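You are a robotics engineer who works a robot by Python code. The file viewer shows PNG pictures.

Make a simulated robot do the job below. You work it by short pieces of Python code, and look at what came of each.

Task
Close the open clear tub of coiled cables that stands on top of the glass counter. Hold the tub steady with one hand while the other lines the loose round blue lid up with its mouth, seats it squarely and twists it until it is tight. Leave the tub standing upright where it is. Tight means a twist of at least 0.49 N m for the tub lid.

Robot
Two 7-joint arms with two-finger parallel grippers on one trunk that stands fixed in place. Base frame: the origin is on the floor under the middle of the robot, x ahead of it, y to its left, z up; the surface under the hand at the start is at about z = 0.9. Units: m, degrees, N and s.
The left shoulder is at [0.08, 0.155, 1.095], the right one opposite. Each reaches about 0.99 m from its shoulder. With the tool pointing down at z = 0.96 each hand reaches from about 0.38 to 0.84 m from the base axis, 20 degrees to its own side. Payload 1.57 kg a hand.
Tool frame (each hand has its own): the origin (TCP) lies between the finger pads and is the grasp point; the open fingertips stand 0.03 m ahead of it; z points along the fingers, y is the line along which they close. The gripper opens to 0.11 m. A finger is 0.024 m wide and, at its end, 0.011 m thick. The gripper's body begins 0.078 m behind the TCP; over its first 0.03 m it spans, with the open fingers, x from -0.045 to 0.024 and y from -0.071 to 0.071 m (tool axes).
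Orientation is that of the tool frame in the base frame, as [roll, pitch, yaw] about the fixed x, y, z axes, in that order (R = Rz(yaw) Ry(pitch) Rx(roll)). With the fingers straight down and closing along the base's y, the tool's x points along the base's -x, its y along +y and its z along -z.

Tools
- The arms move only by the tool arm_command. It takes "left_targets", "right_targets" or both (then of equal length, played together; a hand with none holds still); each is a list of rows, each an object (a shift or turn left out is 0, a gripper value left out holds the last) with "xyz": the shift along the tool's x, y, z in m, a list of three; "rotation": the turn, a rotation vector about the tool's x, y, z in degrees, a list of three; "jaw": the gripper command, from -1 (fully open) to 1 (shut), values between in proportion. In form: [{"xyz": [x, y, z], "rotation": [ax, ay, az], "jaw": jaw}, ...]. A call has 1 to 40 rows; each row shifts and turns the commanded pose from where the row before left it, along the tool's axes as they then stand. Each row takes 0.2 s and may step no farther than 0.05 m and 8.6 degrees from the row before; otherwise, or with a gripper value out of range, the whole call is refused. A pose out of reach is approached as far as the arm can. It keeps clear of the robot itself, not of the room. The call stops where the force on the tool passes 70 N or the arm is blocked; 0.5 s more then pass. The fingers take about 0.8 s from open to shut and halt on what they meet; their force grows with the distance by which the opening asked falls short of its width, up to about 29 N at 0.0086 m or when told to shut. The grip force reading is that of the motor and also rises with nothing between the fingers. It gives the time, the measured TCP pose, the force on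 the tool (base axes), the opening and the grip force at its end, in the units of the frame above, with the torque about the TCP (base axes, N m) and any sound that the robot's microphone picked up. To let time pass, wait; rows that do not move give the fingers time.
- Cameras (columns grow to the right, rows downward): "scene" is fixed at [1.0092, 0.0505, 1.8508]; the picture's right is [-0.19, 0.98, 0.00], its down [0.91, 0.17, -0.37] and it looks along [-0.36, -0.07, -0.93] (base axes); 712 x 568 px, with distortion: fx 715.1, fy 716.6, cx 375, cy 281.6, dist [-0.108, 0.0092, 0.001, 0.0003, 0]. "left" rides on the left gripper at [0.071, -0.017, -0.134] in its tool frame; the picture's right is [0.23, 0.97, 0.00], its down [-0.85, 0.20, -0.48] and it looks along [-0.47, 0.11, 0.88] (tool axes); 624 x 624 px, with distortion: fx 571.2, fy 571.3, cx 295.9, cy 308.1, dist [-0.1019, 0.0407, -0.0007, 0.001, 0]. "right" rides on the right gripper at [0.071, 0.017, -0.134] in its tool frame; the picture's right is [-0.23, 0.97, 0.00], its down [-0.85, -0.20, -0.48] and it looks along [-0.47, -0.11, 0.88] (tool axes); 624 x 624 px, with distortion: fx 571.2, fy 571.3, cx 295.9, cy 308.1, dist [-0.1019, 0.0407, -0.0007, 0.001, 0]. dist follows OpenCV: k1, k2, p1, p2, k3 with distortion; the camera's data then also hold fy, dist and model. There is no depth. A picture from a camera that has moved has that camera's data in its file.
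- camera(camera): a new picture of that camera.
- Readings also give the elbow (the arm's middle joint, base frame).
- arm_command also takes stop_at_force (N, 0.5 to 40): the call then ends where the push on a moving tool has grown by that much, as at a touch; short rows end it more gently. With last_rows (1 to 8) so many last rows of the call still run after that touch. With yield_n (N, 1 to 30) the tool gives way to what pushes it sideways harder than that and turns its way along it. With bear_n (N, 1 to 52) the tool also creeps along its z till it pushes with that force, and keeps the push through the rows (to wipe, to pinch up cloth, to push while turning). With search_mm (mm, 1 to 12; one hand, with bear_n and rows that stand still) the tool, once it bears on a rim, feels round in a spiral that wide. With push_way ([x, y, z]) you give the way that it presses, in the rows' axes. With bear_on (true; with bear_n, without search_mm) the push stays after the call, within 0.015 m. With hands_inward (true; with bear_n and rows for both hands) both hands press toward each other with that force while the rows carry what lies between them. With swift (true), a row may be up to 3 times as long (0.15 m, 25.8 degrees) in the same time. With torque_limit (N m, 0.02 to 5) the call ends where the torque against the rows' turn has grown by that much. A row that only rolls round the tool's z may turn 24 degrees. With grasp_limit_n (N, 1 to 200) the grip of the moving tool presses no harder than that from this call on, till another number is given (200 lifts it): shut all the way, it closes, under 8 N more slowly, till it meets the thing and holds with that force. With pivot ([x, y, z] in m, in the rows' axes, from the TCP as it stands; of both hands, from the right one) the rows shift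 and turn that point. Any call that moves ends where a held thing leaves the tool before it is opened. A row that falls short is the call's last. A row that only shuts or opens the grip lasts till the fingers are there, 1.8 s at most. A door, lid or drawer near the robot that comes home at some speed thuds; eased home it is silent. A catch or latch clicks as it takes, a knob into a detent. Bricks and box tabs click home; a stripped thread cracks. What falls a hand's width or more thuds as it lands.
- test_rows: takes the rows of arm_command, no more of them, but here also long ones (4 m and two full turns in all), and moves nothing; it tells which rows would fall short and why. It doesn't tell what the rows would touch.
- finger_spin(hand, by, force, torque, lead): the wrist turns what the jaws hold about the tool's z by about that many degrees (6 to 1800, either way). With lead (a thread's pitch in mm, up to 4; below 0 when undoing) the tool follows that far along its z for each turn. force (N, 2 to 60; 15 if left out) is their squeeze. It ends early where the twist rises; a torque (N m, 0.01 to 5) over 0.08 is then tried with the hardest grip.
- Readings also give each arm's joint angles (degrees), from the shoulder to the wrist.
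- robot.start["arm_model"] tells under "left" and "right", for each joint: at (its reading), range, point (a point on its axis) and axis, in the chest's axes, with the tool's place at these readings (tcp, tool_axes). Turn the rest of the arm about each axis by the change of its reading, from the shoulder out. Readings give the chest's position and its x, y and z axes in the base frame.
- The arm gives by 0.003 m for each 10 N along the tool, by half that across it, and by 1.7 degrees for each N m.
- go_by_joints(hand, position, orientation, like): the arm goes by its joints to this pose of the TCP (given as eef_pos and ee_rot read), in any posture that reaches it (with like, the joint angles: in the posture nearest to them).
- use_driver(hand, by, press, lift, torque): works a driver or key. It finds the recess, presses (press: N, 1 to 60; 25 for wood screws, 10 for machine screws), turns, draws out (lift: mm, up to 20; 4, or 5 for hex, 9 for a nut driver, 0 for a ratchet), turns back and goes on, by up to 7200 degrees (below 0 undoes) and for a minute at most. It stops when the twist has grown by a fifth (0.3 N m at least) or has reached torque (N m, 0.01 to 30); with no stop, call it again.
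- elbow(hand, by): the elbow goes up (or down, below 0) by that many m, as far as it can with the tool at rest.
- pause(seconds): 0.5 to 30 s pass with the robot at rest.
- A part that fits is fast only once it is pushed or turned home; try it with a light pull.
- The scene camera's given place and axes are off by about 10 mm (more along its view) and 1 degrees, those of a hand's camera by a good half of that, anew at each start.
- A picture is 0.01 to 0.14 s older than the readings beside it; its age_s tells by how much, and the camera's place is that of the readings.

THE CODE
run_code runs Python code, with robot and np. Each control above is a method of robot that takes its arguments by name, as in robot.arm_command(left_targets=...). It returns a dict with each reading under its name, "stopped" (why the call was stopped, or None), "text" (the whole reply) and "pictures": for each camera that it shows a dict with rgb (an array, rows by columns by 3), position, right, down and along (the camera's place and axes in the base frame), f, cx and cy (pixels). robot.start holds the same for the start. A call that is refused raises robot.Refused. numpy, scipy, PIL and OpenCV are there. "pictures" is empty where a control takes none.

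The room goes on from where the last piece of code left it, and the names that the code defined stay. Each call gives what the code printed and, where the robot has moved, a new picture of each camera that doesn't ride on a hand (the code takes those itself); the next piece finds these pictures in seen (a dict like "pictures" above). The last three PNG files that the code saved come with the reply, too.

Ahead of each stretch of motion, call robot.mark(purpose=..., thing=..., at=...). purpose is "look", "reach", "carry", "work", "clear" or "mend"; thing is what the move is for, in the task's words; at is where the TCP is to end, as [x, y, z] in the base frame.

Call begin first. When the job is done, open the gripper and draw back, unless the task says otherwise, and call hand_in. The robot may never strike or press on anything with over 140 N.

Request:
begin()

```text
The code runs in /workdir/runs/start0.
time_s: 0.0
left_eef_pos: [0.4758, 0.189, 1.1887]
left_ee_rot: [180.0, -0.1, -179.9]
left_ft_force: [-0.3, 0.6, 0.5]
left_ft_torque: [0.0, 0.0, 0.01]
left_gripper_width: 0.1099
left_grasp_force: 0.1
left_joint angles: [-3.8, 1.3, -0.9, 103.7, -9.4, 75.6, 5.2]
left_elbow: [0.1262, 0.216, 1.4804]
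right_eef_pos: [0.5876, -0.2758, 1.2484]
right_ee_rot: [180.0, 0.0, -180.0]
right_ft_force: [-0.1, 0.7, 0.0]
right_ft_torque: [0.04, 0.0, 0.0]
right_gripper_width: 0.1101
right_grasp_force: 0.1
right_joint angles: [4.6, 18.4, -2.4, 69.4, -8.3, 90.9, -7.2]
right_elbow: [0.2401, -0.2258, 1.4493]
chest position: [0.0835, -0.0007, 1.0946]
chest axes: [[1.0, -0.0002, -0.0028], [0.0002, 1.0, 0.0001], [0.0028, -0.0001, 1.0]]
at 0 s; pictures: scene
```

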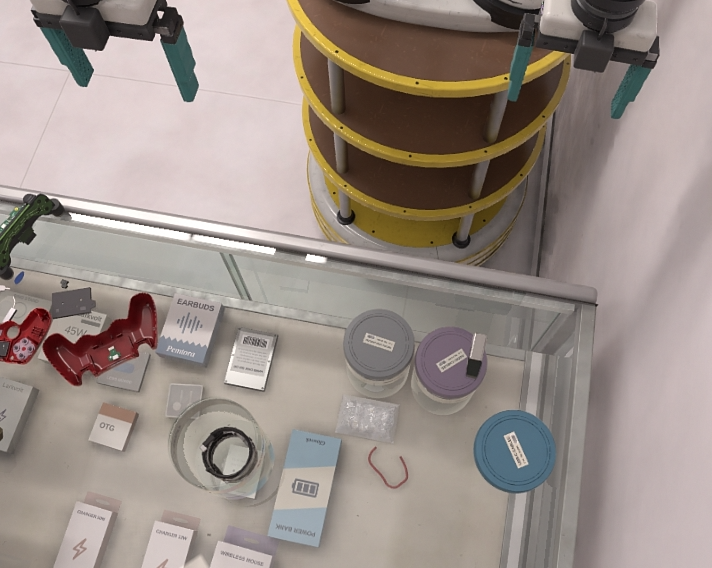

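```python
import cv2, json
from PIL import Image
print({k:v for k,v in robot.start.items() if k not in('pictures','text')})
P={}
for c in ['scene','left','right']:
    r=robot.camera(camera=c); p=r['pictures'][c]; P[c]=p
    print(c,{k:v for k,v in p.items() if k!='rgb'})
    im=Image.fromarray(p['rgb'])
    if c=='scene': im=im.crop((140,280,640,568)).resize((1500,864),Image.LANCZOS)
    im.save(c+'.png')
```

```text
{'stopped': None, 'time_s': 0.0, 'left_eef_pos': [0.4758, 0.189, 1.1887], 'left_ee_rot': [180.0, -0.1, -179.9], 'left_ft_force': [-0.3, 0.6, 0.5], 'left_ft_torque': [0.0, 0.0, 0.01], 'left_gripper_width': 0.1099, 'left_grasp_force': 0.1, 'left_joint angles': [-3.8, 1.3, -0.9, 103.7, -9.4, 75.6, 5.2], 'left_elbow': [0.1262, 0.216, 1.4804], 'right_eef_pos': [0.5876, -0.2758, 1.2484], 'right_ee_rot': [180.0, 0.0, -180.0], 'right_ft_force': [-0.1, 0.7, 0.0], 'right_ft_torque': [0.04, 0.0, 0.0], 'right_gripper_width': 0.1101, 'right_grasp_force': 0.1, 'right_joint angles': [4.6, 18.4, -2.4, 69.4, -8.3, 90.9, -7.2], 'right_elbow': [0.2401, -0.2258, 1.4493], 'chest position': [0.0835, -0.0007, 1.0946], 'chest axes': [[1.0, -0.0002, -0.0028], [0.0002, 1.0, 0.0001], [0.0028, -0.0001, 1.0]], 'arm_model': {'left': {'at': [-3.77, 1.26, -0.95, 103.67, -9.44, 75.6, 5.19], 'range': [[-129.0, 129.0], [-84.0, 118.0], [-147.0, 147.0], [2.0, 147.0], [-164.0, 164.0], [-115.0, 115.0], [-172.0, 172.0]], 'point': [[-0.0027, 0.1312, -0.1478], [-0.0031, 0.1552, 0.0003], [-0.0008, 0.1737, 0.1165], [0.0429, 0.2151, 0.3871], [0.1602, 0.2108, 0.3968], [0.3886, 0.19, 0.339], [0.389, 0.19, 0.269]], 'axis': [[-0.0028, 0.1595, 0.9872], [0.0661, 0.9851, -0.1589], [-0.0192, -0.158, -0.9872], [0.0496, 0.9861, -0.1588], [-0.9657, 0.0879, 0.2442], [0.0907, 0.9959, 0.0002], [-0.0046, 0.0002, 1.0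]], 'slides': [False, False, False, False, False, False, False], 'tcp': [0.3898, 0.1899, 0.096], 'tool_axes': [[-1.0, 0.0003, -0.0046], [0.0003, 1.0, -0.0002], [0.0046, -0.0002, -1.0]]}, 'right': {'at': [4.65, 18.41, -2.42, 69.44, -8.31, 90.94, -7.15], 'range': [[-129.0, 129.0], [-84.0, 118.0], [-147.0, 147.0], [2.0, 147.0], [-164.0, 164.0], [-115.0, 115.0], [-172.0, 172.0]], 'point': [[-0.0027, -0.131, -0.1477], [-0.0031, -0.1548, 0.0004], [0.0337, -0.1756, 0.1102], [0.1557, -0.2266, 0.3539], [0.2646, -0.2459, 0.3943], [0.4992, -0.2754, 0.3992], [0.4995, -0.2754, 0.3292]], 'axis': [[0.0028, 0.1592, -0.9872], [0.0806, 0.984, 0.1589], [0.3122, -0.1763, 0.9335], [0.1205, 0.982, 0.1452], [0.992, -0.1248, 0.0209], [0.1248, 0.9922, 0.0007], [0.0046, 0.0001, -1.0]], 'slides': [False, False, False, False, False, False, False], 'tcp': [0.5003, -0.2754, 0.1562], 'tool_axes': [[-1.0, 0.0003, -0.0046], [0.0003, 1.0, 0.0001], [0.0046, 0.0001, -1.0]]}}}
scene {'position': array([1.0092, 0.0505, 1.8508]), 'right': array([-0.1859,  0.9826,  0.    ]), 'down': array([ 0.9143,  0.1729, -0.3663]), 'along': array([-0.3599, -0.0681, -0.9305]), 'f': 715.1, 'cx': 375.0, 'cy': 281.6, 'fy': 716.6, 'dist': array([-0.108 ,  0.0092,  0.001 ,  0.0003,  0.    ]), 'model': 'radial', 'age_s': 0.06}
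left {'position': array([0.406 , 0.1716, 1.3218]), 'right': array([-0.2268,  0.974 ,  0.002 ]), 'down': array([0.8561, 0.1984, 0.4772]), 'along': array([ 0.4644,  0.11  , -0.8788]), 'f': 571.2, 'cx': 295.9, 'cy': 308.1, 'fy': 571.3, 'dist': array([-0.1019,  0.0407, -0.0007,  0.001 ,  0.    ]), 'model': 'radial', 'age_s': 0.042}
right {'position': array([ 0.516 , -0.2592,  1.3821]), 'right': array([0.2274, 0.9738, 0.0021]), 'down': array([ 0.8554, -0.2007,  0.4776]), 'along': array([ 0.4655, -0.1069, -0.8786]), 'f': 571.2, 'cx': 295.9, 'cy': 308.1, 'fy': 571.3, 'dist': array([-0.1019,  0.0407, -0.0007,  0.001 ,  0.    ]), 'model': 'radial', 'age_s': 0.023}
at 0 s; pictures: scene.png, left.png, right.png
```

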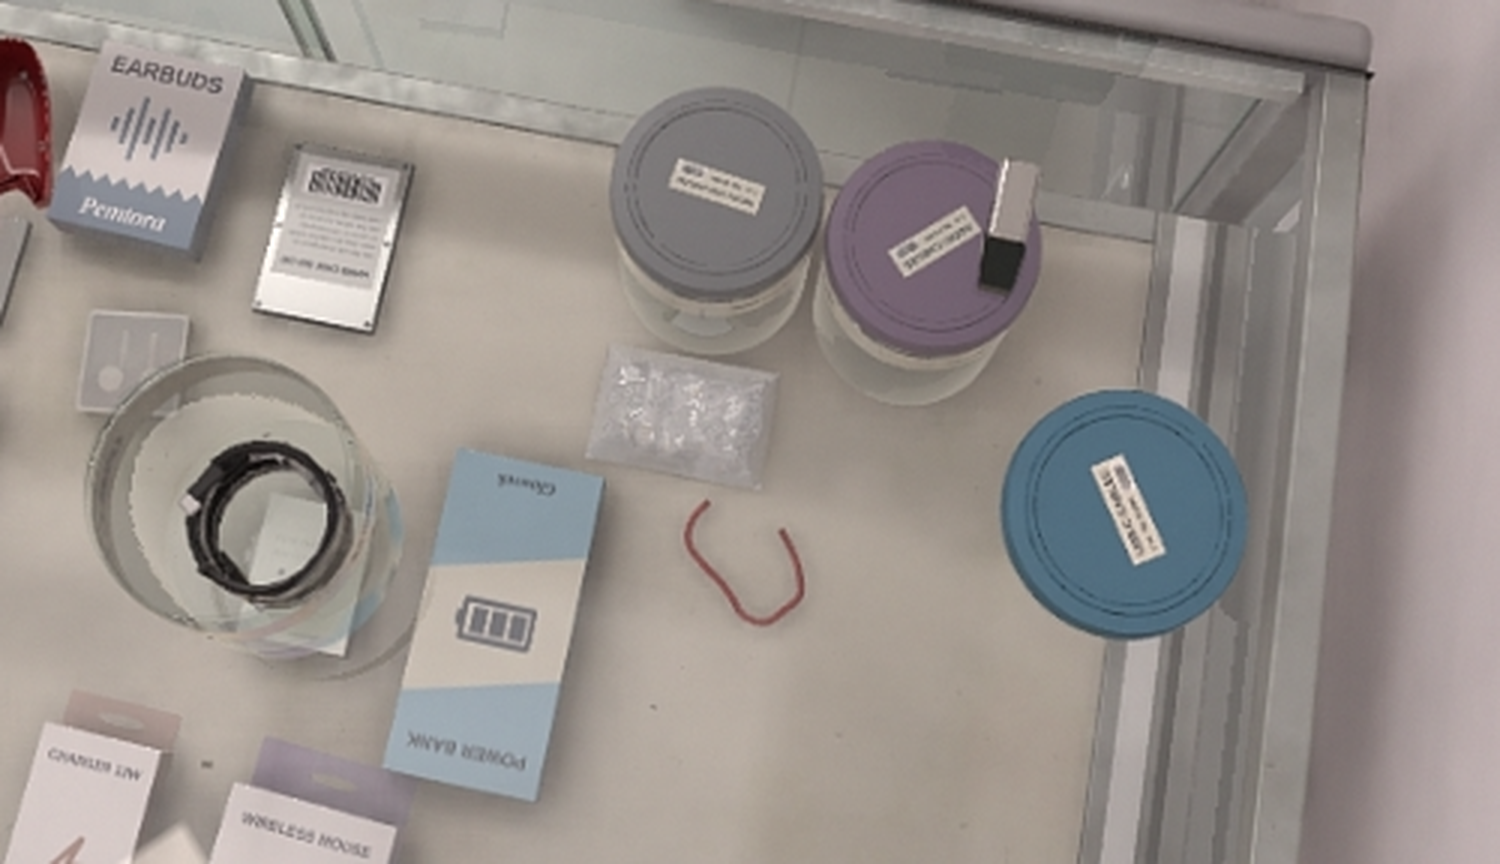

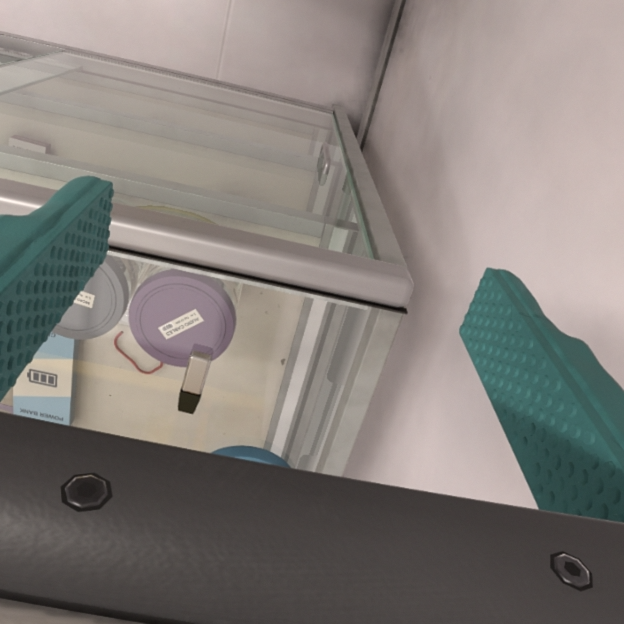

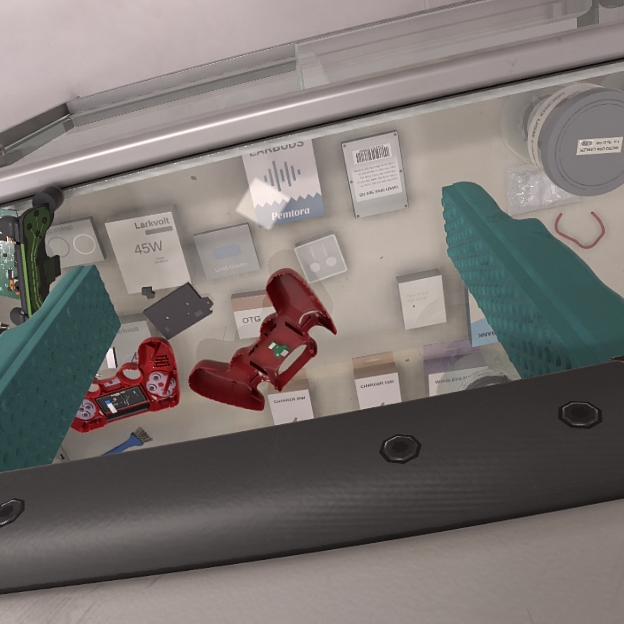

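```python
from scipy.spatial.transform import Rotation as Rot
from scipy.optimize import least_squares
def KK(p): return np.array([[p['f'],0,p['cx']],[0,p['fy'],p['cy']],[0,0,1.]])
def RR(p): return np.array([p['right'],p['down'],p['along']]).T
def ray(p,uv):
    uv=np.array(uv,float).reshape(-1,1,2)
    n=cv2.undistortPointsIter(uv,KK(p),np.array(p['dist']),None,None,(3,50,1e-10)).reshape(-1,2)
    d=np.c_[n,np.ones(len(n))]@RR(p).T
    return d/np.linalg.norm(d,axis=1,keepdims=True)
def onz(p,uv,z):
    d=ray(p,uv); o=np.array(p['position']); return o+d*((z-o[2])/d[:,2:3])
def proj(p,X):
    X=np.array(X,float).reshape(-1,3); c=(X-np.array(p['position']))@RR(p)
    return cv2.projectPoints(c,np.zeros(3),np.zeros(3),KK(p),np.array(p['dist']))[0].reshape(-1,2)
def tri(obs):
    A=np.zeros((3,3));b=np.zeros(3)
    for p,uv in obs:
        d=ray(p,uv)[0];M=np.eye(3)-np.outer(d,d);A+=M;b+=M@np.array(p['position'])
    X=np.linalg.solve(A,b)
    return X,[np.round(proj(p,X)[0]-uv,1) for p,uv in obs]
np.set_printoptions(precision=4,suppress=True)
S,L,Rr=P['scene'],P['left'],P['right']
print('purple label',tri([(S,(451.5,360.5)),(L,(181,324))]))
print('grey label',tri([(S,(379,342)),(Rr,(600,146))]))
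print('dark box bottom',tri([(S,(472.5,376)),(L,(186,412))]))
print('red wire bottom',tri([(S,(394,488)),(L,(149,372)),(Rr,(586,246))]))
print('counter corner',tri([(S,(597,303)),(L,(408,308))]))
print('red ctrl chip',tri([(S,(113,353)),(Rr,(278,349))]))
print('black plate',tri([(S,(72,302)),(Rr,(178,310))]))
for z in (.9,.92): print('lid',z,onz(S,[(515,451),(474,450),(556,451)],z))
for z in (.9,1.0,1.03): print('tub',z,onz(S,[(214,445),(168,445),(260,445),(235,465)],z))
def crop(p,box,s,name,pts=None):
    im=Image.fromarray(p['rgb']).crop(box).resize(((box[2]-box[0])*s,(box[3]-box[1])*s),Image.BICUBIC)
    a=np.array(im)
    if pts is not None:
        for q in pts:
            cv2.circle(a,(int(round((q[0]+.5-box[0])*s)),int(round((q[1]+.5-box[1])*s))),1,(255,0,0),-1)
    Image.fromarray(a).save(name)
crop(S,(150,385,300,525),8,'tub.png')
crop(S,(460,395,570,505),8,'lid.png')
```

```text
purple label (array([0.7143, 0.1174, 0.8202]), [array([4.6, 1.6]), array([-6.7, -2.4])])
grey label (array([0.704 , 0.0027, 0.8273]), [array([ 2.6, -1.5]), array([-3.7,  3.4])])
dark box bottom (array([0.7546, 0.1429, 0.9057]), [array([4.5, 1.4]), array([-6.5, -2.2])])
red wire bottom (array([0.8964, 0.0678, 0.6631]), [array([4.5, 1.5]), array([-5.2, -3.4]), array([0.6, 1.8])])
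counter corner (array([0.6101, 0.3092, 0.8936]), [array([ 6.4, -0.1]), array([-10.3,  -2.6])])
red ctrl chip (array([ 0.8137, -0.3512,  0.903 ]), [array([4.5, 0. ]), array([-5. ,  3.5])])
black plate (array([ 0.7519, -0.4374,  0.8961]), [array([4.7, 0.5]), array([-5.7,  3.6])])
lid 0.9 [[0.8425 0.2068 0.9   ]
 [0.8509 0.1532 0.9   ]
 [0.8329 0.2607 0.9   ]]
lid 0.92 [[0.846  0.2036 0.92  ]
 [0.8542 0.151  0.92  ]
 [0.8366 0.2563 0.92  ]]
tub 0.9 [[ 0.9091 -0.1855  0.9   ]
 [ 0.9213 -0.2462  0.9   ]
 [ 0.8971 -0.1254  0.9   ]
 [ 0.9289 -0.1516  0.9   ]]
tub 1.0 [[ 0.9196 -0.1607  1.    ]
 [ 0.9306 -0.215   1.    ]
 [ 0.9089 -0.1069  1.    ]
 [ 0.9373 -0.1303  1.    ]]
tub 1.03 [[ 0.9227 -0.1533  1.03  ]
 [ 0.9333 -0.2056  1.03  ]
 [ 0.9124 -0.1013  1.03  ]
 [ 0.9399 -0.124   1.03  ]]
at 0 s; pictures: tub.png, lid.png
```

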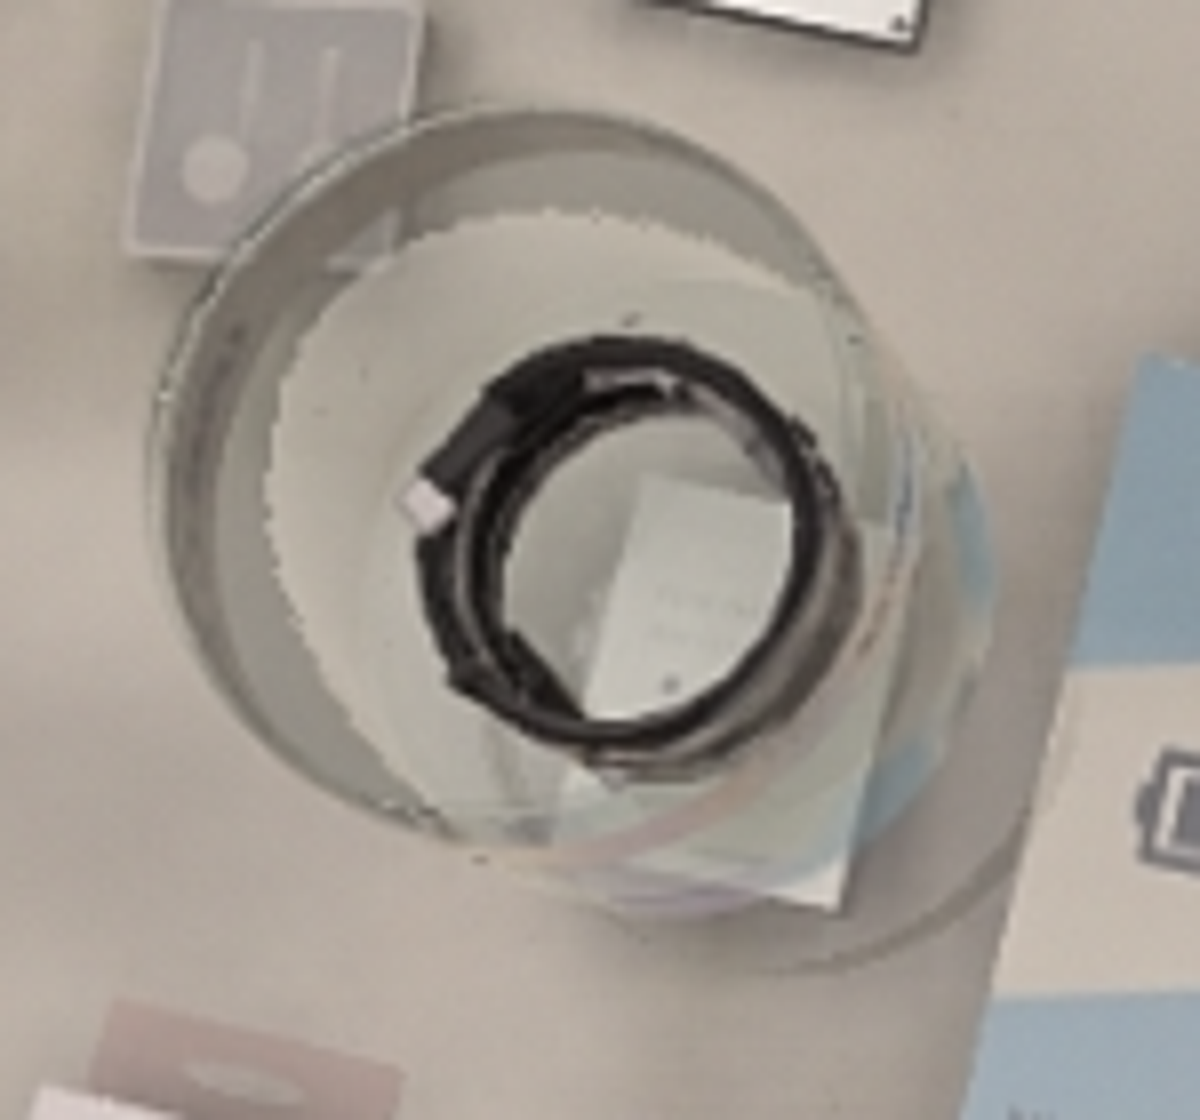

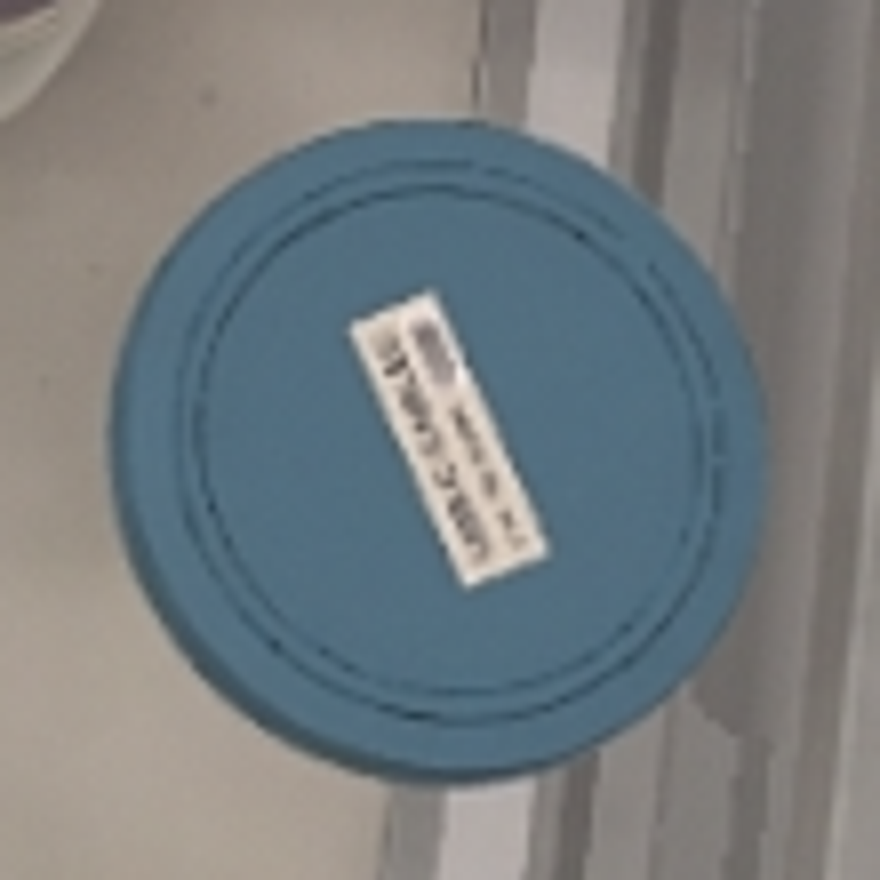

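```python
AM=robot.start['arm_model']; CP=np.array(robot.start['chest position']); CA=np.array(robot.start['chest axes']).T
def fk(h,q,full=False):
    m=AM[h]; R=np.eye(3); t=np.zeros(3); pts=[]
    for i in range(7):
        a=np.array(m['axis'][i]);a=a/np.linalg.norm(a);p=np.array(m['point'][i])
        pts.append(CP+CA@(R@p+t))
        Ri=Rot.from_rotvec(a*np.radians(q[i]-m['at'][i])).as_matrix()
        t=t+R@(p-Ri@p); R=R@Ri
    P_=CP+CA@(R@np.array(m['tcp'])+t); Rt=CA@R@np.array(m['tool_axes']).T
    return (P_,Rt,np.array(pts)) if full else (P_,Rt)
def ik(h,p,R,q0):
    rg=np.array(AM[h]['range']); q0=np.array(q0,float)
    def f(q):
        a,b=fk(h,q); return np.r_[(a-p)*1000,np.degrees(Rot.from_matrix(R.T@b).as_rotvec())*3,(q-q0)*0.003]
    s=least_squares(f,np.clip(q0,rg[:,0]+.1,rg[:,1]-.1),bounds=(rg[:,0],rg[:,1]))
    return s.x,np.linalg.norm(s.fun[:6])
def ori(head,tilt,camup=False):
    h,t=np.radians([head,tilt]); z=np.array([np.cos(h)*np.cos(t),np.sin(h)*np.cos(t),-np.sin(t)])
    y=np.array([-np.sin(h),np.cos(h),0.]); 
    if camup:y=-y
    return np.array([np.cross(y,z),y,z]).T
def pose(r,h): return np.array(r[h+'_eef_pos']),Rot.from_euler('xyz',r[h+'_ee_rot'],degrees=True).as_matrix()
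def torows(p0,R0,poses,jaws=None):
    rows=[]
    for i,(p,R) in enumerate(poses):
        row={'xyz':[float(v) for v in R0.T@(p-p0)],'rotation':[float(v) for v in Rot.from_matrix(R0.T@R).as_rotvec(degrees=True)]}
        if jaws is not None and jaws[i] is not None: row['jaw']=float(jaws[i])
        rows.append(row); p0,R0=p,R
    return rows
def ease(n,k=2):
    w=np.minimum(1,np.minimum(np.arange(1,n+1),np.arange(n,0,-1))/(k+1.)); return np.cumsum(w)/w.sum()
def line(p0,R0,p1,R1,n,k=2):
    rv=Rot.from_matrix(R0.T@R1).as_rotvec()
    return [(p0+(np.array(p1)-p0)*s,R0@Rot.from_rotvec(rv*s).as_matrix()) for s in ease(n,k)]
st=robot.start
for h in('left','right'): print(fk(h,st[h+'_joint angles'])[0],st[h+'_eef_pos'])
print('wall',onz(S,[(553,130),(540,260)],0),onz(L,[(400,0),(360,135)],0))
print('shell',onz(S,[(157,330),(145,293),(45,345),(75,387),(155,350)],0.915))
print('usb',onz(S,[(468,375),(478,377)],0.9),onz(S,[(474,333),(487,335)],0.93))
T=np.array([0.92,-0.16,1.02])
for tilt in (25,35):
  for hd in (10,-5,-20,-40,-50,-55,-60,-65):
    R=ori(hd,tilt); q,e=ik('left',T-0.018*R[:,2],R,[-15,60,0,40,0,30,0]); print('L',tilt,hd,np.round(q),round(e,2))
for hd in (45,50,55,60):
    R=ori(hd,15,True); q,e=ik('right',np.array([0.92,-0.16,0.95])-0.015*R[:,2],R,[15,70,0,40,80,50,100]); print('R',hd,np.round(q),round(e,2))
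pl,Rl=pose(st,'left');pr,Rrr=pose(st,'right')
rl=torows(pl,Rl,line(pl,Rl,[0.70,0.21,1.07],ori(-5,48),22)); rr=torows(pr,Rrr,line(pr,Rrr,[0.79,-0.32,1.10],ori(52,25,True),22))
print(robot.test_rows(left_targets=rl,right_targets=rr)['text'], max(np.linalg.norm(r['rotation']) for r in rr))
```

```text
[0.4735 0.1883 1.1892] [0.4758, 0.189, 1.1887]
[ 0.5846 -0.2757  1.2498] [0.5876, -0.2758, 1.2484]
wall [[-0.2998  0.3598  0.    ]
 [ 0.1419  0.3619  0.    ]] [[0.3443 0.3824 0.    ]
 [0.6342 0.3775 0.    ]]
shell [[ 0.7739 -0.3012  0.915 ]
 [ 0.7246 -0.3344  0.915 ]
 [ 0.8255 -0.452   0.915 ]
 [ 0.8735 -0.3898  0.915 ]
 [ 0.802  -0.2956  0.915 ]]
usb [[0.752  0.1309 0.9   ]
 [0.7523 0.1447 0.9   ]] [[0.7013 0.1281 0.93  ]
 [0.7008 0.1458 0.93  ]]
L 25 10 [-51.  80. -62.  50.   0.  22.  60.] 0.0
L 25 -5 [ -28.   62.   -4.   63. -103.   22.  109.] 0.0
L 25 -20 [-26.  59. -11.  67.   3.  -7.  -2.] 0.0
L 25 -40 [  3.  66.  39.  60. -18.   6. -30.] 0.0
L 25 -50 [  6.  72.  48.  51.  -7.  20. -55.] 0.0
L 25 -55 [  5.  74.  47.  44.   1.  29. -65.] 0.0
L 25 -60 [  2.  77.  42.  34.  10.  39. -72.] 0.0
L 25 -65 [ -5.  84.  29.  12.  24.  56. -75.] 1.96
L 35 10 [-41.  75. -40.  38. -12.  35.  55.] 0.0
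L 35 -5 [-40.  67. -35.  53.  -0.  17.  29.] 0.0
L 35 -20 [-26.  61. -10.  57.  -3.  11.   3.] 0.0
L 35 -40 [ -6.  64.  24.  50.  -5.  21. -32.] 0.0
L 35 -50 [ -4.  70.  30.  40.   2.  33. -50.] 0.0
L 35 -55 [ -5.  73.  28.  31.   7.  42. -57.] 0.0
L 35 -60 [ -9.  81.  22.  12.  16.  55. -61.] 2.3
L 35 -65 [ -7.  81.  30.  12.  10.  57. -65.] 11.4
R 45 [18. 68.  5. 55. 83. 51. 57.] 0.0
R 50 [18. 72.  3. 46. 78. 57. 63.] 0.0
R 55 [17. 78.  0. 33. 74. 65. 71.] 0.0
R 60 [17. 88. -3. 12. 72. 73. 81.] 4.88
every row is in reach 6.830174402272432
at 0 s; pictures: scene
```

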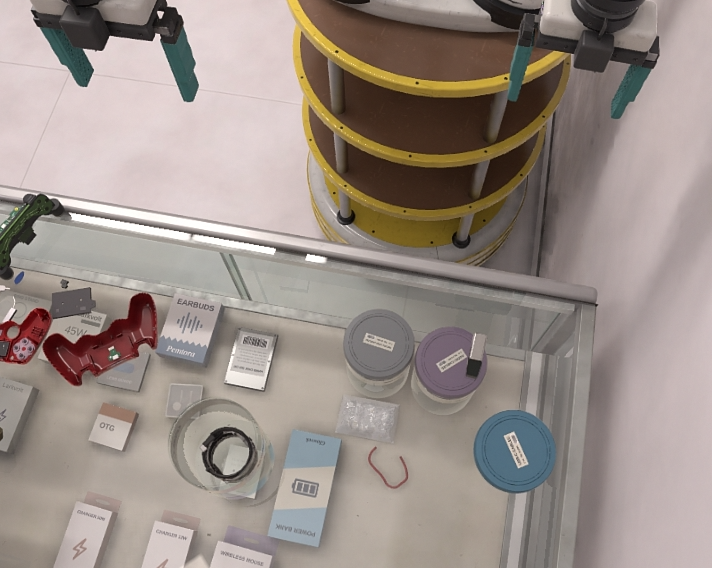

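```python
def test(lp,rp,r=None,jl=None,jr=None):
    r=r or st
    kw={}
    if lp: kw['left_targets']=torows(*pose(r,'left'),lp,jl)
    if rp: kw['right_targets']=torows(*pose(r,'right'),rp,jr)
    return robot.test_rows(**kw)['text']
def LP(c,hd,tilt,a=0.018): R=ori(hd,tilt); return (np.array(c)-a*R[:,2],R)
def RP(c,hd,tilt,a=0.015): R=ori(hd,tilt,True); return (np.array(c)-a*R[:,2],R)
for rh in (48,55):
  for h0 in (15,5,-5,-15):
    lp=[(np.array([0.70,0.21,1.07]),ori(-5,48)),LP([0.84,0.2,0.912],-5,36),LP([0.84,0.2,1.06],-5,36),LP(T+[0,0,.04],h0,36),LP(T,h0,36),LP(T,-25,36),LP(T,-45,36),LP(T,-55,36)]
    g=RP([0.92,-0.16,0.95],rh,15)
    rp=[(np.array([0.79,-0.32,1.10]),ori(52,25,True)),RP([0.92,-0.16,0.95],rh,15,0.1)]+[g]*6
    print(rh,h0,test(lp,rp))
```

```text
48 15 every row is in reach
48 5 every row is in reach
48 -5 every row is in reach
48 -15 every row is in reach
55 15 every row is in reach
55 5 every row is in reach
55 -5 every row is in reach
55 -15 every row is in reach
at 0 s; pictures: scene
```

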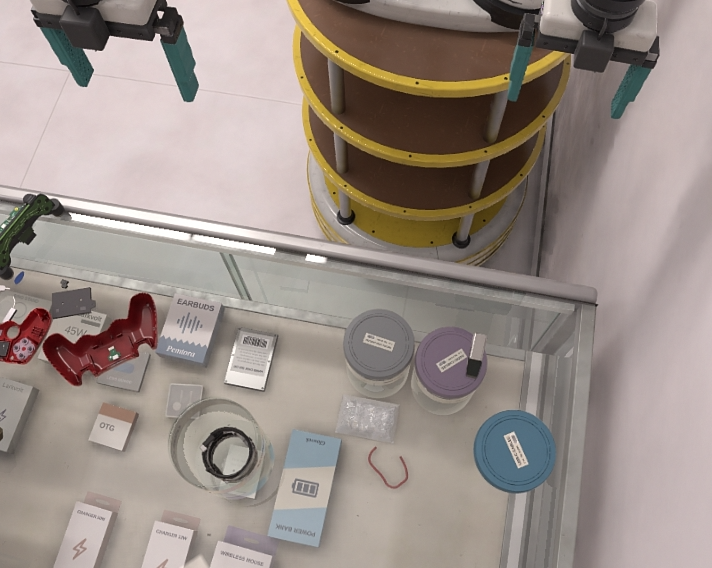

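```python
FR=[]  # frames for calibration
def snap(tag,cams=('scene','left','right'),save=True):
    out={}
    for c in cams:
        r=robot.camera(camera=c); p=dict(r['pictures'][c]); p['cam']=c; p['tag']=tag
        p['poses']={h:pose(last,h) for h in('left','right')}; p['w']={h:last[h+'_gripper_width'] for h in('left','right')}
        out[c]=p; FR.append(p)
        if save: Image.fromarray(p['rgb']).resize((p['rgb'].shape[1]*2,p['rgb'].shape[0]*2),Image.BICUBIC).save(c+'.png')
    return out
last=st
for c in P:
    p=P[c]=dict(P[c]); p['cam']=c;p['tag']='0';p['poses']={h:pose(st,h) for h in('left','right')};p['w']={'left':.11,'right':.11};FR.append(p)
def show(r): print(r['text'])
robot.mark(purpose='reach',thing='clear tub of coiled cables (right hand) and round blue lid (left hand)',at=[0.79,-0.32,1.10])
n=20
last=robot.arm_command(left_targets=torows(pl,Rl,line(pl,Rl,[0.70,0.21,1.07],ori(-5,48),n)),right_targets=torows(pr,Rrr,line(pr,Rrr,[0.79,-0.32,1.10],ori(52,25,True),n)))
show(last)
P1=snap('1')
```

```text
time_s: 5.2
left_eef_pos: [0.6984, 0.21, 1.0718]
left_ee_rot: [179.8, 42.1, 174.8]
left_ft_force: [-0.1, -0.1, -0.8]
left_ft_torque: [0.05, 0.02, -0.01]
left_gripper_width: 0.1099
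left_grasp_force: 0.0
left_joint angles: [7.8, 18.7, 2.8, 111.1, -4.1, 8.0, -10.3]
left_elbow: [0.2385, 0.2334, 1.4496]
right_eef_pos: [0.7884, -0.3197, 1.1012]
right_ee_rot: [180.0, -64.8, 51.9]
right_ft_force: [0.3, 0.1, -0.1]
right_ft_torque: [-0.01, 0.01, -0.03]
right_gripper_width: 0.1101
right_grasp_force: 0.0
right_joint angles: [28.9, 46.1, -0.2, 63.4, 62.0, 69.7, 72.4]
right_elbow: [0.35, -0.3399, 1.3122]
left joints allow a turn about the tool's z of: [220.0, -250.0]
right joints allow a turn about the tool's z of: [100.0, -300.0]
chest position: [0.0838, -0.0015, 1.0953]
chest axes: [[1.0, 0.0, -0.0035], [0.0, 1.0, 0.0005], [0.0035, -0.0005, 1.0]]
at 5 s; pictures: scene, scene.png, left.png, right.png
```

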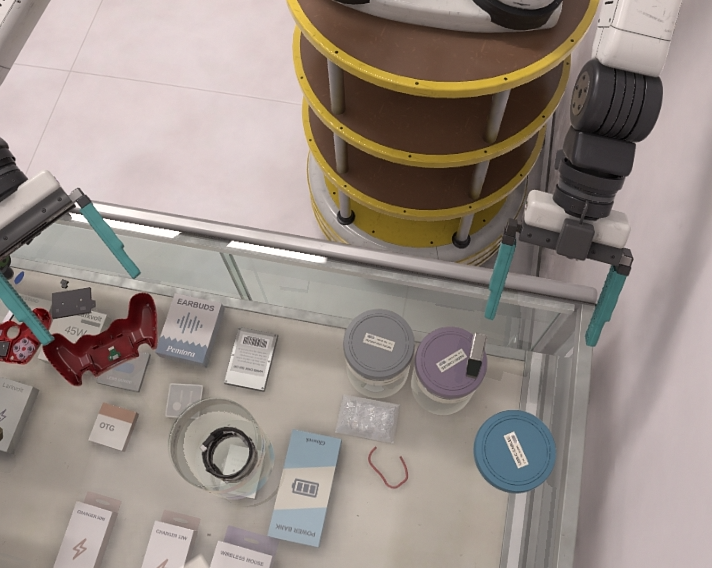

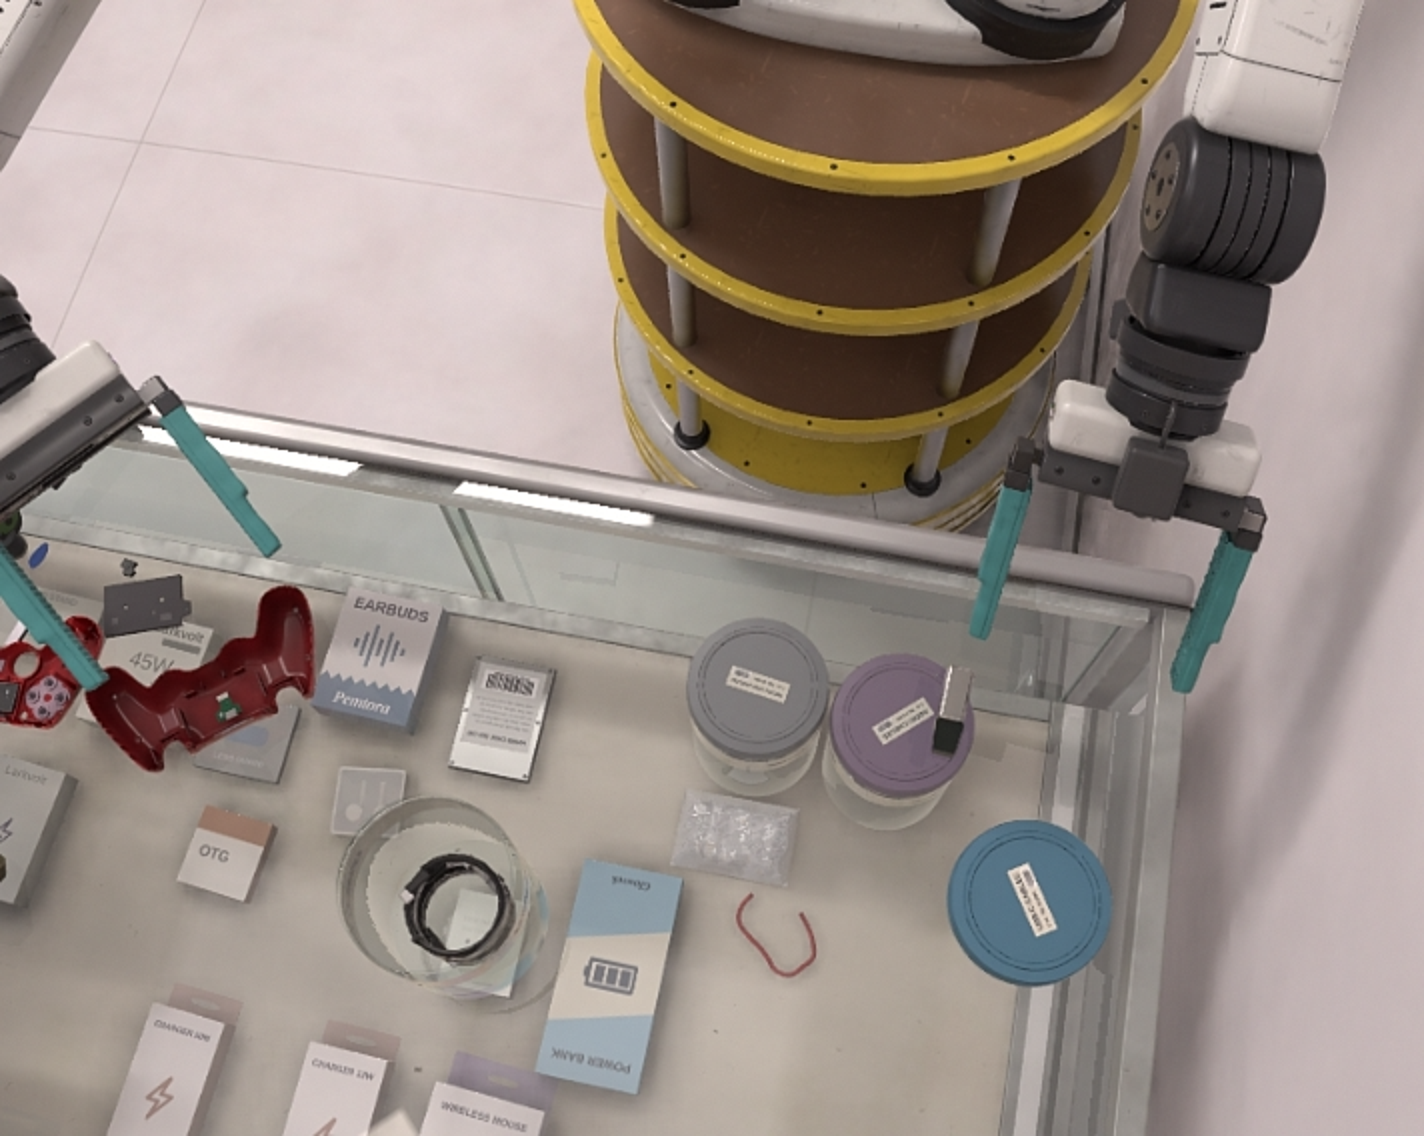

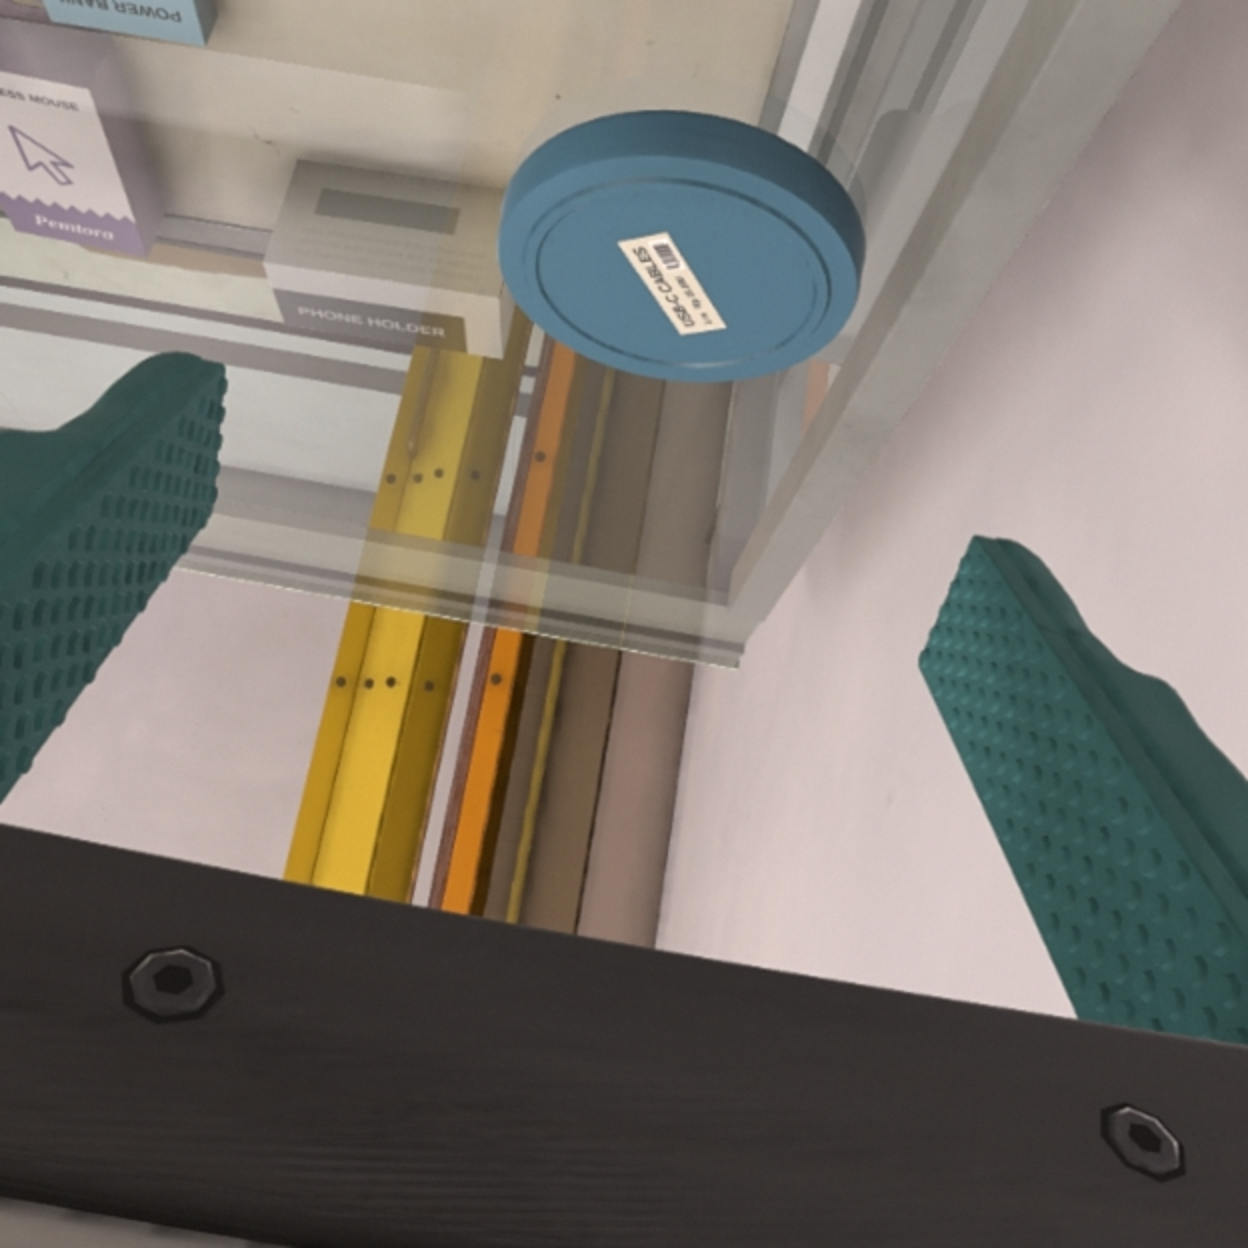

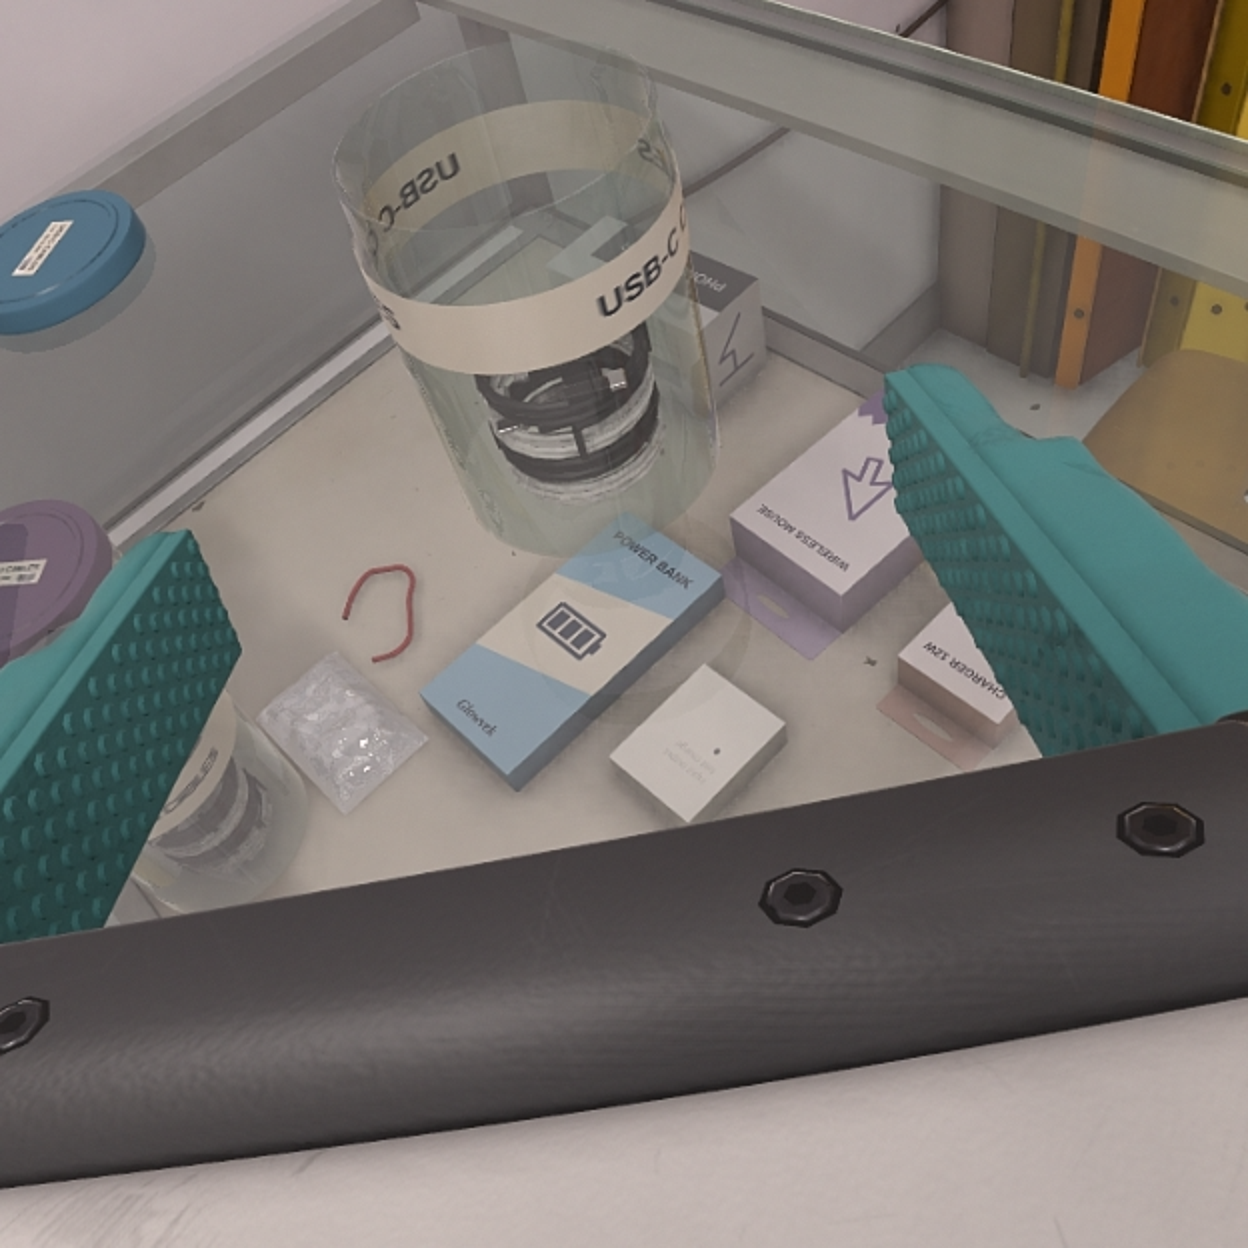

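```python
V={'S':P['scene'],'L0':P['left'],'R0':P['right'],'S1':P1['scene'],'L1':P1['left'],'R1':P1['right']}
feats={
'lidlabel':(0.03,{'L1':(336,142),'S':(515,450),'R1':(22,124)}),
'purple':(0.03,{'L0':(181,324),'S':(451.5,360.5)}),
'grey':(0.025,{'R0':(600,146),'S':(379,342)}),
'batt':(0.028,{'R1':(286,315),'S':(305.5,488),'L0':(43,378)}),
'pb':(0.022,{'R1':(326,280),'S':(296,532),'L0':(42,413)}),
'wire':(0.025,{'R1':(200,284),'S':(394,488),'L0':(149,372),'R0':(586,246)}),
'ptr':(0.025,{'R1':(433,244),'L1':(21,78)}),
'ear':(0.03,{'R0':(282,180),'S':(190,322)}),
'ssd':(0.03,{'R0':(372,156),'S':(256,343)}),
'chip':(0.012,{'R0':(278,349),'S':(113,353)}),
'plate':(0.02,{'R0':(178,310),'S':(72,302)}),
'ch12':(0.02,{'R0':(378,381),'S':(168,532)}),
'45w':(0.02,{'R0':(148,248),'S':(75,330)}),
'glow':(0.02,{'R1':(238,359),'S':(315,441)}),
'phone':(0.02,{'L1':(163,158),'R1':(349,139)}),
}
def patch(p,c,r,n=81):
    g=np.linspace(-r,r,n); X,Y=np.meshgrid(g,g)
    uv=proj(p,np.c_[X.ravel()+c[0],Y.ravel()+c[1],np.full(n*n,c[2])]).astype(np.float32)
    gr=cv2.cvtColor(p['rgb'],cv2.COLOR_RGB2GRAY).astype(np.float32)
    return cv2.remap(gr,uv[:,0].reshape(n,n),uv[:,1].reshape(n,n),cv2.INTER_CUBIC,borderMode=cv2.BORDER_REPLICATE)
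def refine(r,obs,VV):
    X,_=tri([(VV[k],uv) for k,uv in obs.items()]); ks=list(obs); out={ks[0]:np.array(obs[ks[0]],float)}; sc={}
    c0=onz(VV[ks[0]],obs[ks[0]],X[2])[0]; t=cv2.GaussianBlur(patch(VV[ks[0]],c0,r,121),(0,0),1.5)
    for k in ks[1:]:
        c=onz(VV[k],obs[k],X[2])[0]; m=24; im=cv2.GaussianBlur(patch(VV[k],c,r*(60+m)/60,121+2*m),(0,0),1.5)
        res=cv2.matchTemplate(im,t,cv2.TM_CCOEFF_NORMED); _,v,_,l=cv2.minMaxLoc(res)
        c2=c+np.r_[(np.array(l)-m)*r/60,0]; sc[k]=round(v,2)
        if v>0.6: out[k]=proj(VV[k],c2)[0]
    return out,sc,X
OB={}
for n_,(r,obs) in feats.items():
    o,sc,X=refine(r,obs,V); print(n_,X,sc,{k:np.round(o[k]-obs[k],1) for k in o})
    if len(o)>1: OB[n_]=o
CAL={c:np.zeros(6) for c in('scene','left','right')}
def cor(p,cal=None):
    d=(cal or CAL)[p['cam']]; R0=RR(p); R=R0@Rot.from_rotvec(d[3:]).as_matrix(); q=dict(p)
    q['position']=np.array(p['position'])+R0@d[:3]; q['right'],q['down'],q['along']=R.T; return q
# fingertip corners overlay
def tips(p,h):
    pp,R=p['poses'][h]; w=p['w'][h]/2
    return np.array([pp+R@np.array([x,s*(w+t),z]) for s in(-1,1) for x in(-.012,.012) for t in (0,.011) for z in (0.03,)])
crop(V['S1'],(470,270,630,360),8,'a.png',proj(V['S1'],tips(V['S1'],'left')))
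crop(V['S1'],(10,240,170,360),8,'b.png',proj(V['S1'],tips(V['S1'],'right')))
print(proj(V['L1'],tips(V['L1'],'left')),proj(V['R1'],tips(V['R1'],'right')))
def grid(p,box,s):
    a=np.array(Image.fromarray(p['rgb']).crop(box).resize(((box[2]-box[0])*s,(box[3]-box[1])*s),Image.BICUBIC)); return a
Image.fromarray(np.vstack([np.hstack([grid(V['L1'],(50,165,150,275),6),grid(V['L1'],(440,250,540,360),6)]),np.hstack([grid(V['R1'],(40,245,140,355),6),grid(V['R1'],(420,165,520,275),6)])])).save('c.png')
```

```text
lidlabel [0.8371 0.214  0.9179] {'S': 0.99, 'R1': 0.99} {'L1': array([0., 0.]), 'S': array([ 0.2, -1.5]), 'R1': array([-1.4, -0.1])}
purple [0.7143 0.1174 0.8202] {'S': 0.79} {'L0': array([0., 0.]), 'S': array([-0.3, -0.4])}
grey [0.704  0.0027 0.8273] {'S': 0.98} {'R0': array([0., 0.]), 'S': array([-0.,  0.])}
batt [ 0.9172 -0.0628  0.7098] {'S': 0.98, 'L0': 0.67} {'R1': array([0., 0.]), 'S': array([-1.2, -0.2]), 'L0': array([-1. ,  0.1])}
pb [ 0.9827 -0.0635  0.7067] {'S': 0.81, 'L0': 0.46} {'R1': array([0., 0.]), 'S': array([-1.7, -2.6])}
wire [0.8877 0.07   0.6851] {'S': 0.94, 'L0': 0.87, 'R0': 0.56} {'R1': array([0., 0.]), 'S': array([ 1.6, -1.6]), 'L0': array([ 0.7, -0.1])}
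ptr [ 1.0789 -0.1269  0.7216] {'L1': 0.3} {'R1': array([0., 0.])}
ear [ 0.6982 -0.3207  0.7163] {'S': 0.79} {'R0': array([0., 0.]), 'S': array([-2.5,  4.5])}
ssd [ 0.7033 -0.2092  0.6835] {'S': 0.77} {'R0': array([0., 0.]), 'S': array([-2.2,  0.5])}
chip [ 0.8137 -0.3512  0.903 ] {'S': 0.84} {'R0': array([0., 0.]), 'S': array([-0.1, -0.6])}
plate [ 0.7519 -0.4374  0.8961] {'S': 0.88} {'R0': array([0., 0.]), 'S': array([-5.6,  1.2])}
ch12 [ 1.029  -0.2619  0.7002] {'S': 0.97} {'R0': array([0., 0.]), 'S': array([5.1, 0. ])}
45w [ 0.7478 -0.5136  0.7057] {'S': 0.04} {'R0': array([0., 0.])}
glow [ 0.8454 -0.0702  0.7306] {'S': 0.69} {'R1': array([0., 0.]), 'S': array([-0.4, -0.3])}
phone [1.1278 0.0406 0.7639] {'R1': 0.11} {'L1': array([0., 0.])}
[[118.8144 265.2406]
 [ 84.3397 258.0987]
 [125.8211 193.0446]
 [ 89.1643 185.2835]
 [449.3847 333.7413]
 [479.768  340.0397]
 [475.8441 270.1202]
 [507.7324 277.4147]] [[146.8702 331.0884]
 [116.7308 337.3319]
 [120.8426 267.7222]
 [ 89.2379 274.9719]
 [476.9053 262.9016]
 [511.4335 255.786 ]
 [470.0777 190.7839]
 [506.7786 183.0233]]
at 5 s; pictures: a.png, b.png, c.png
```

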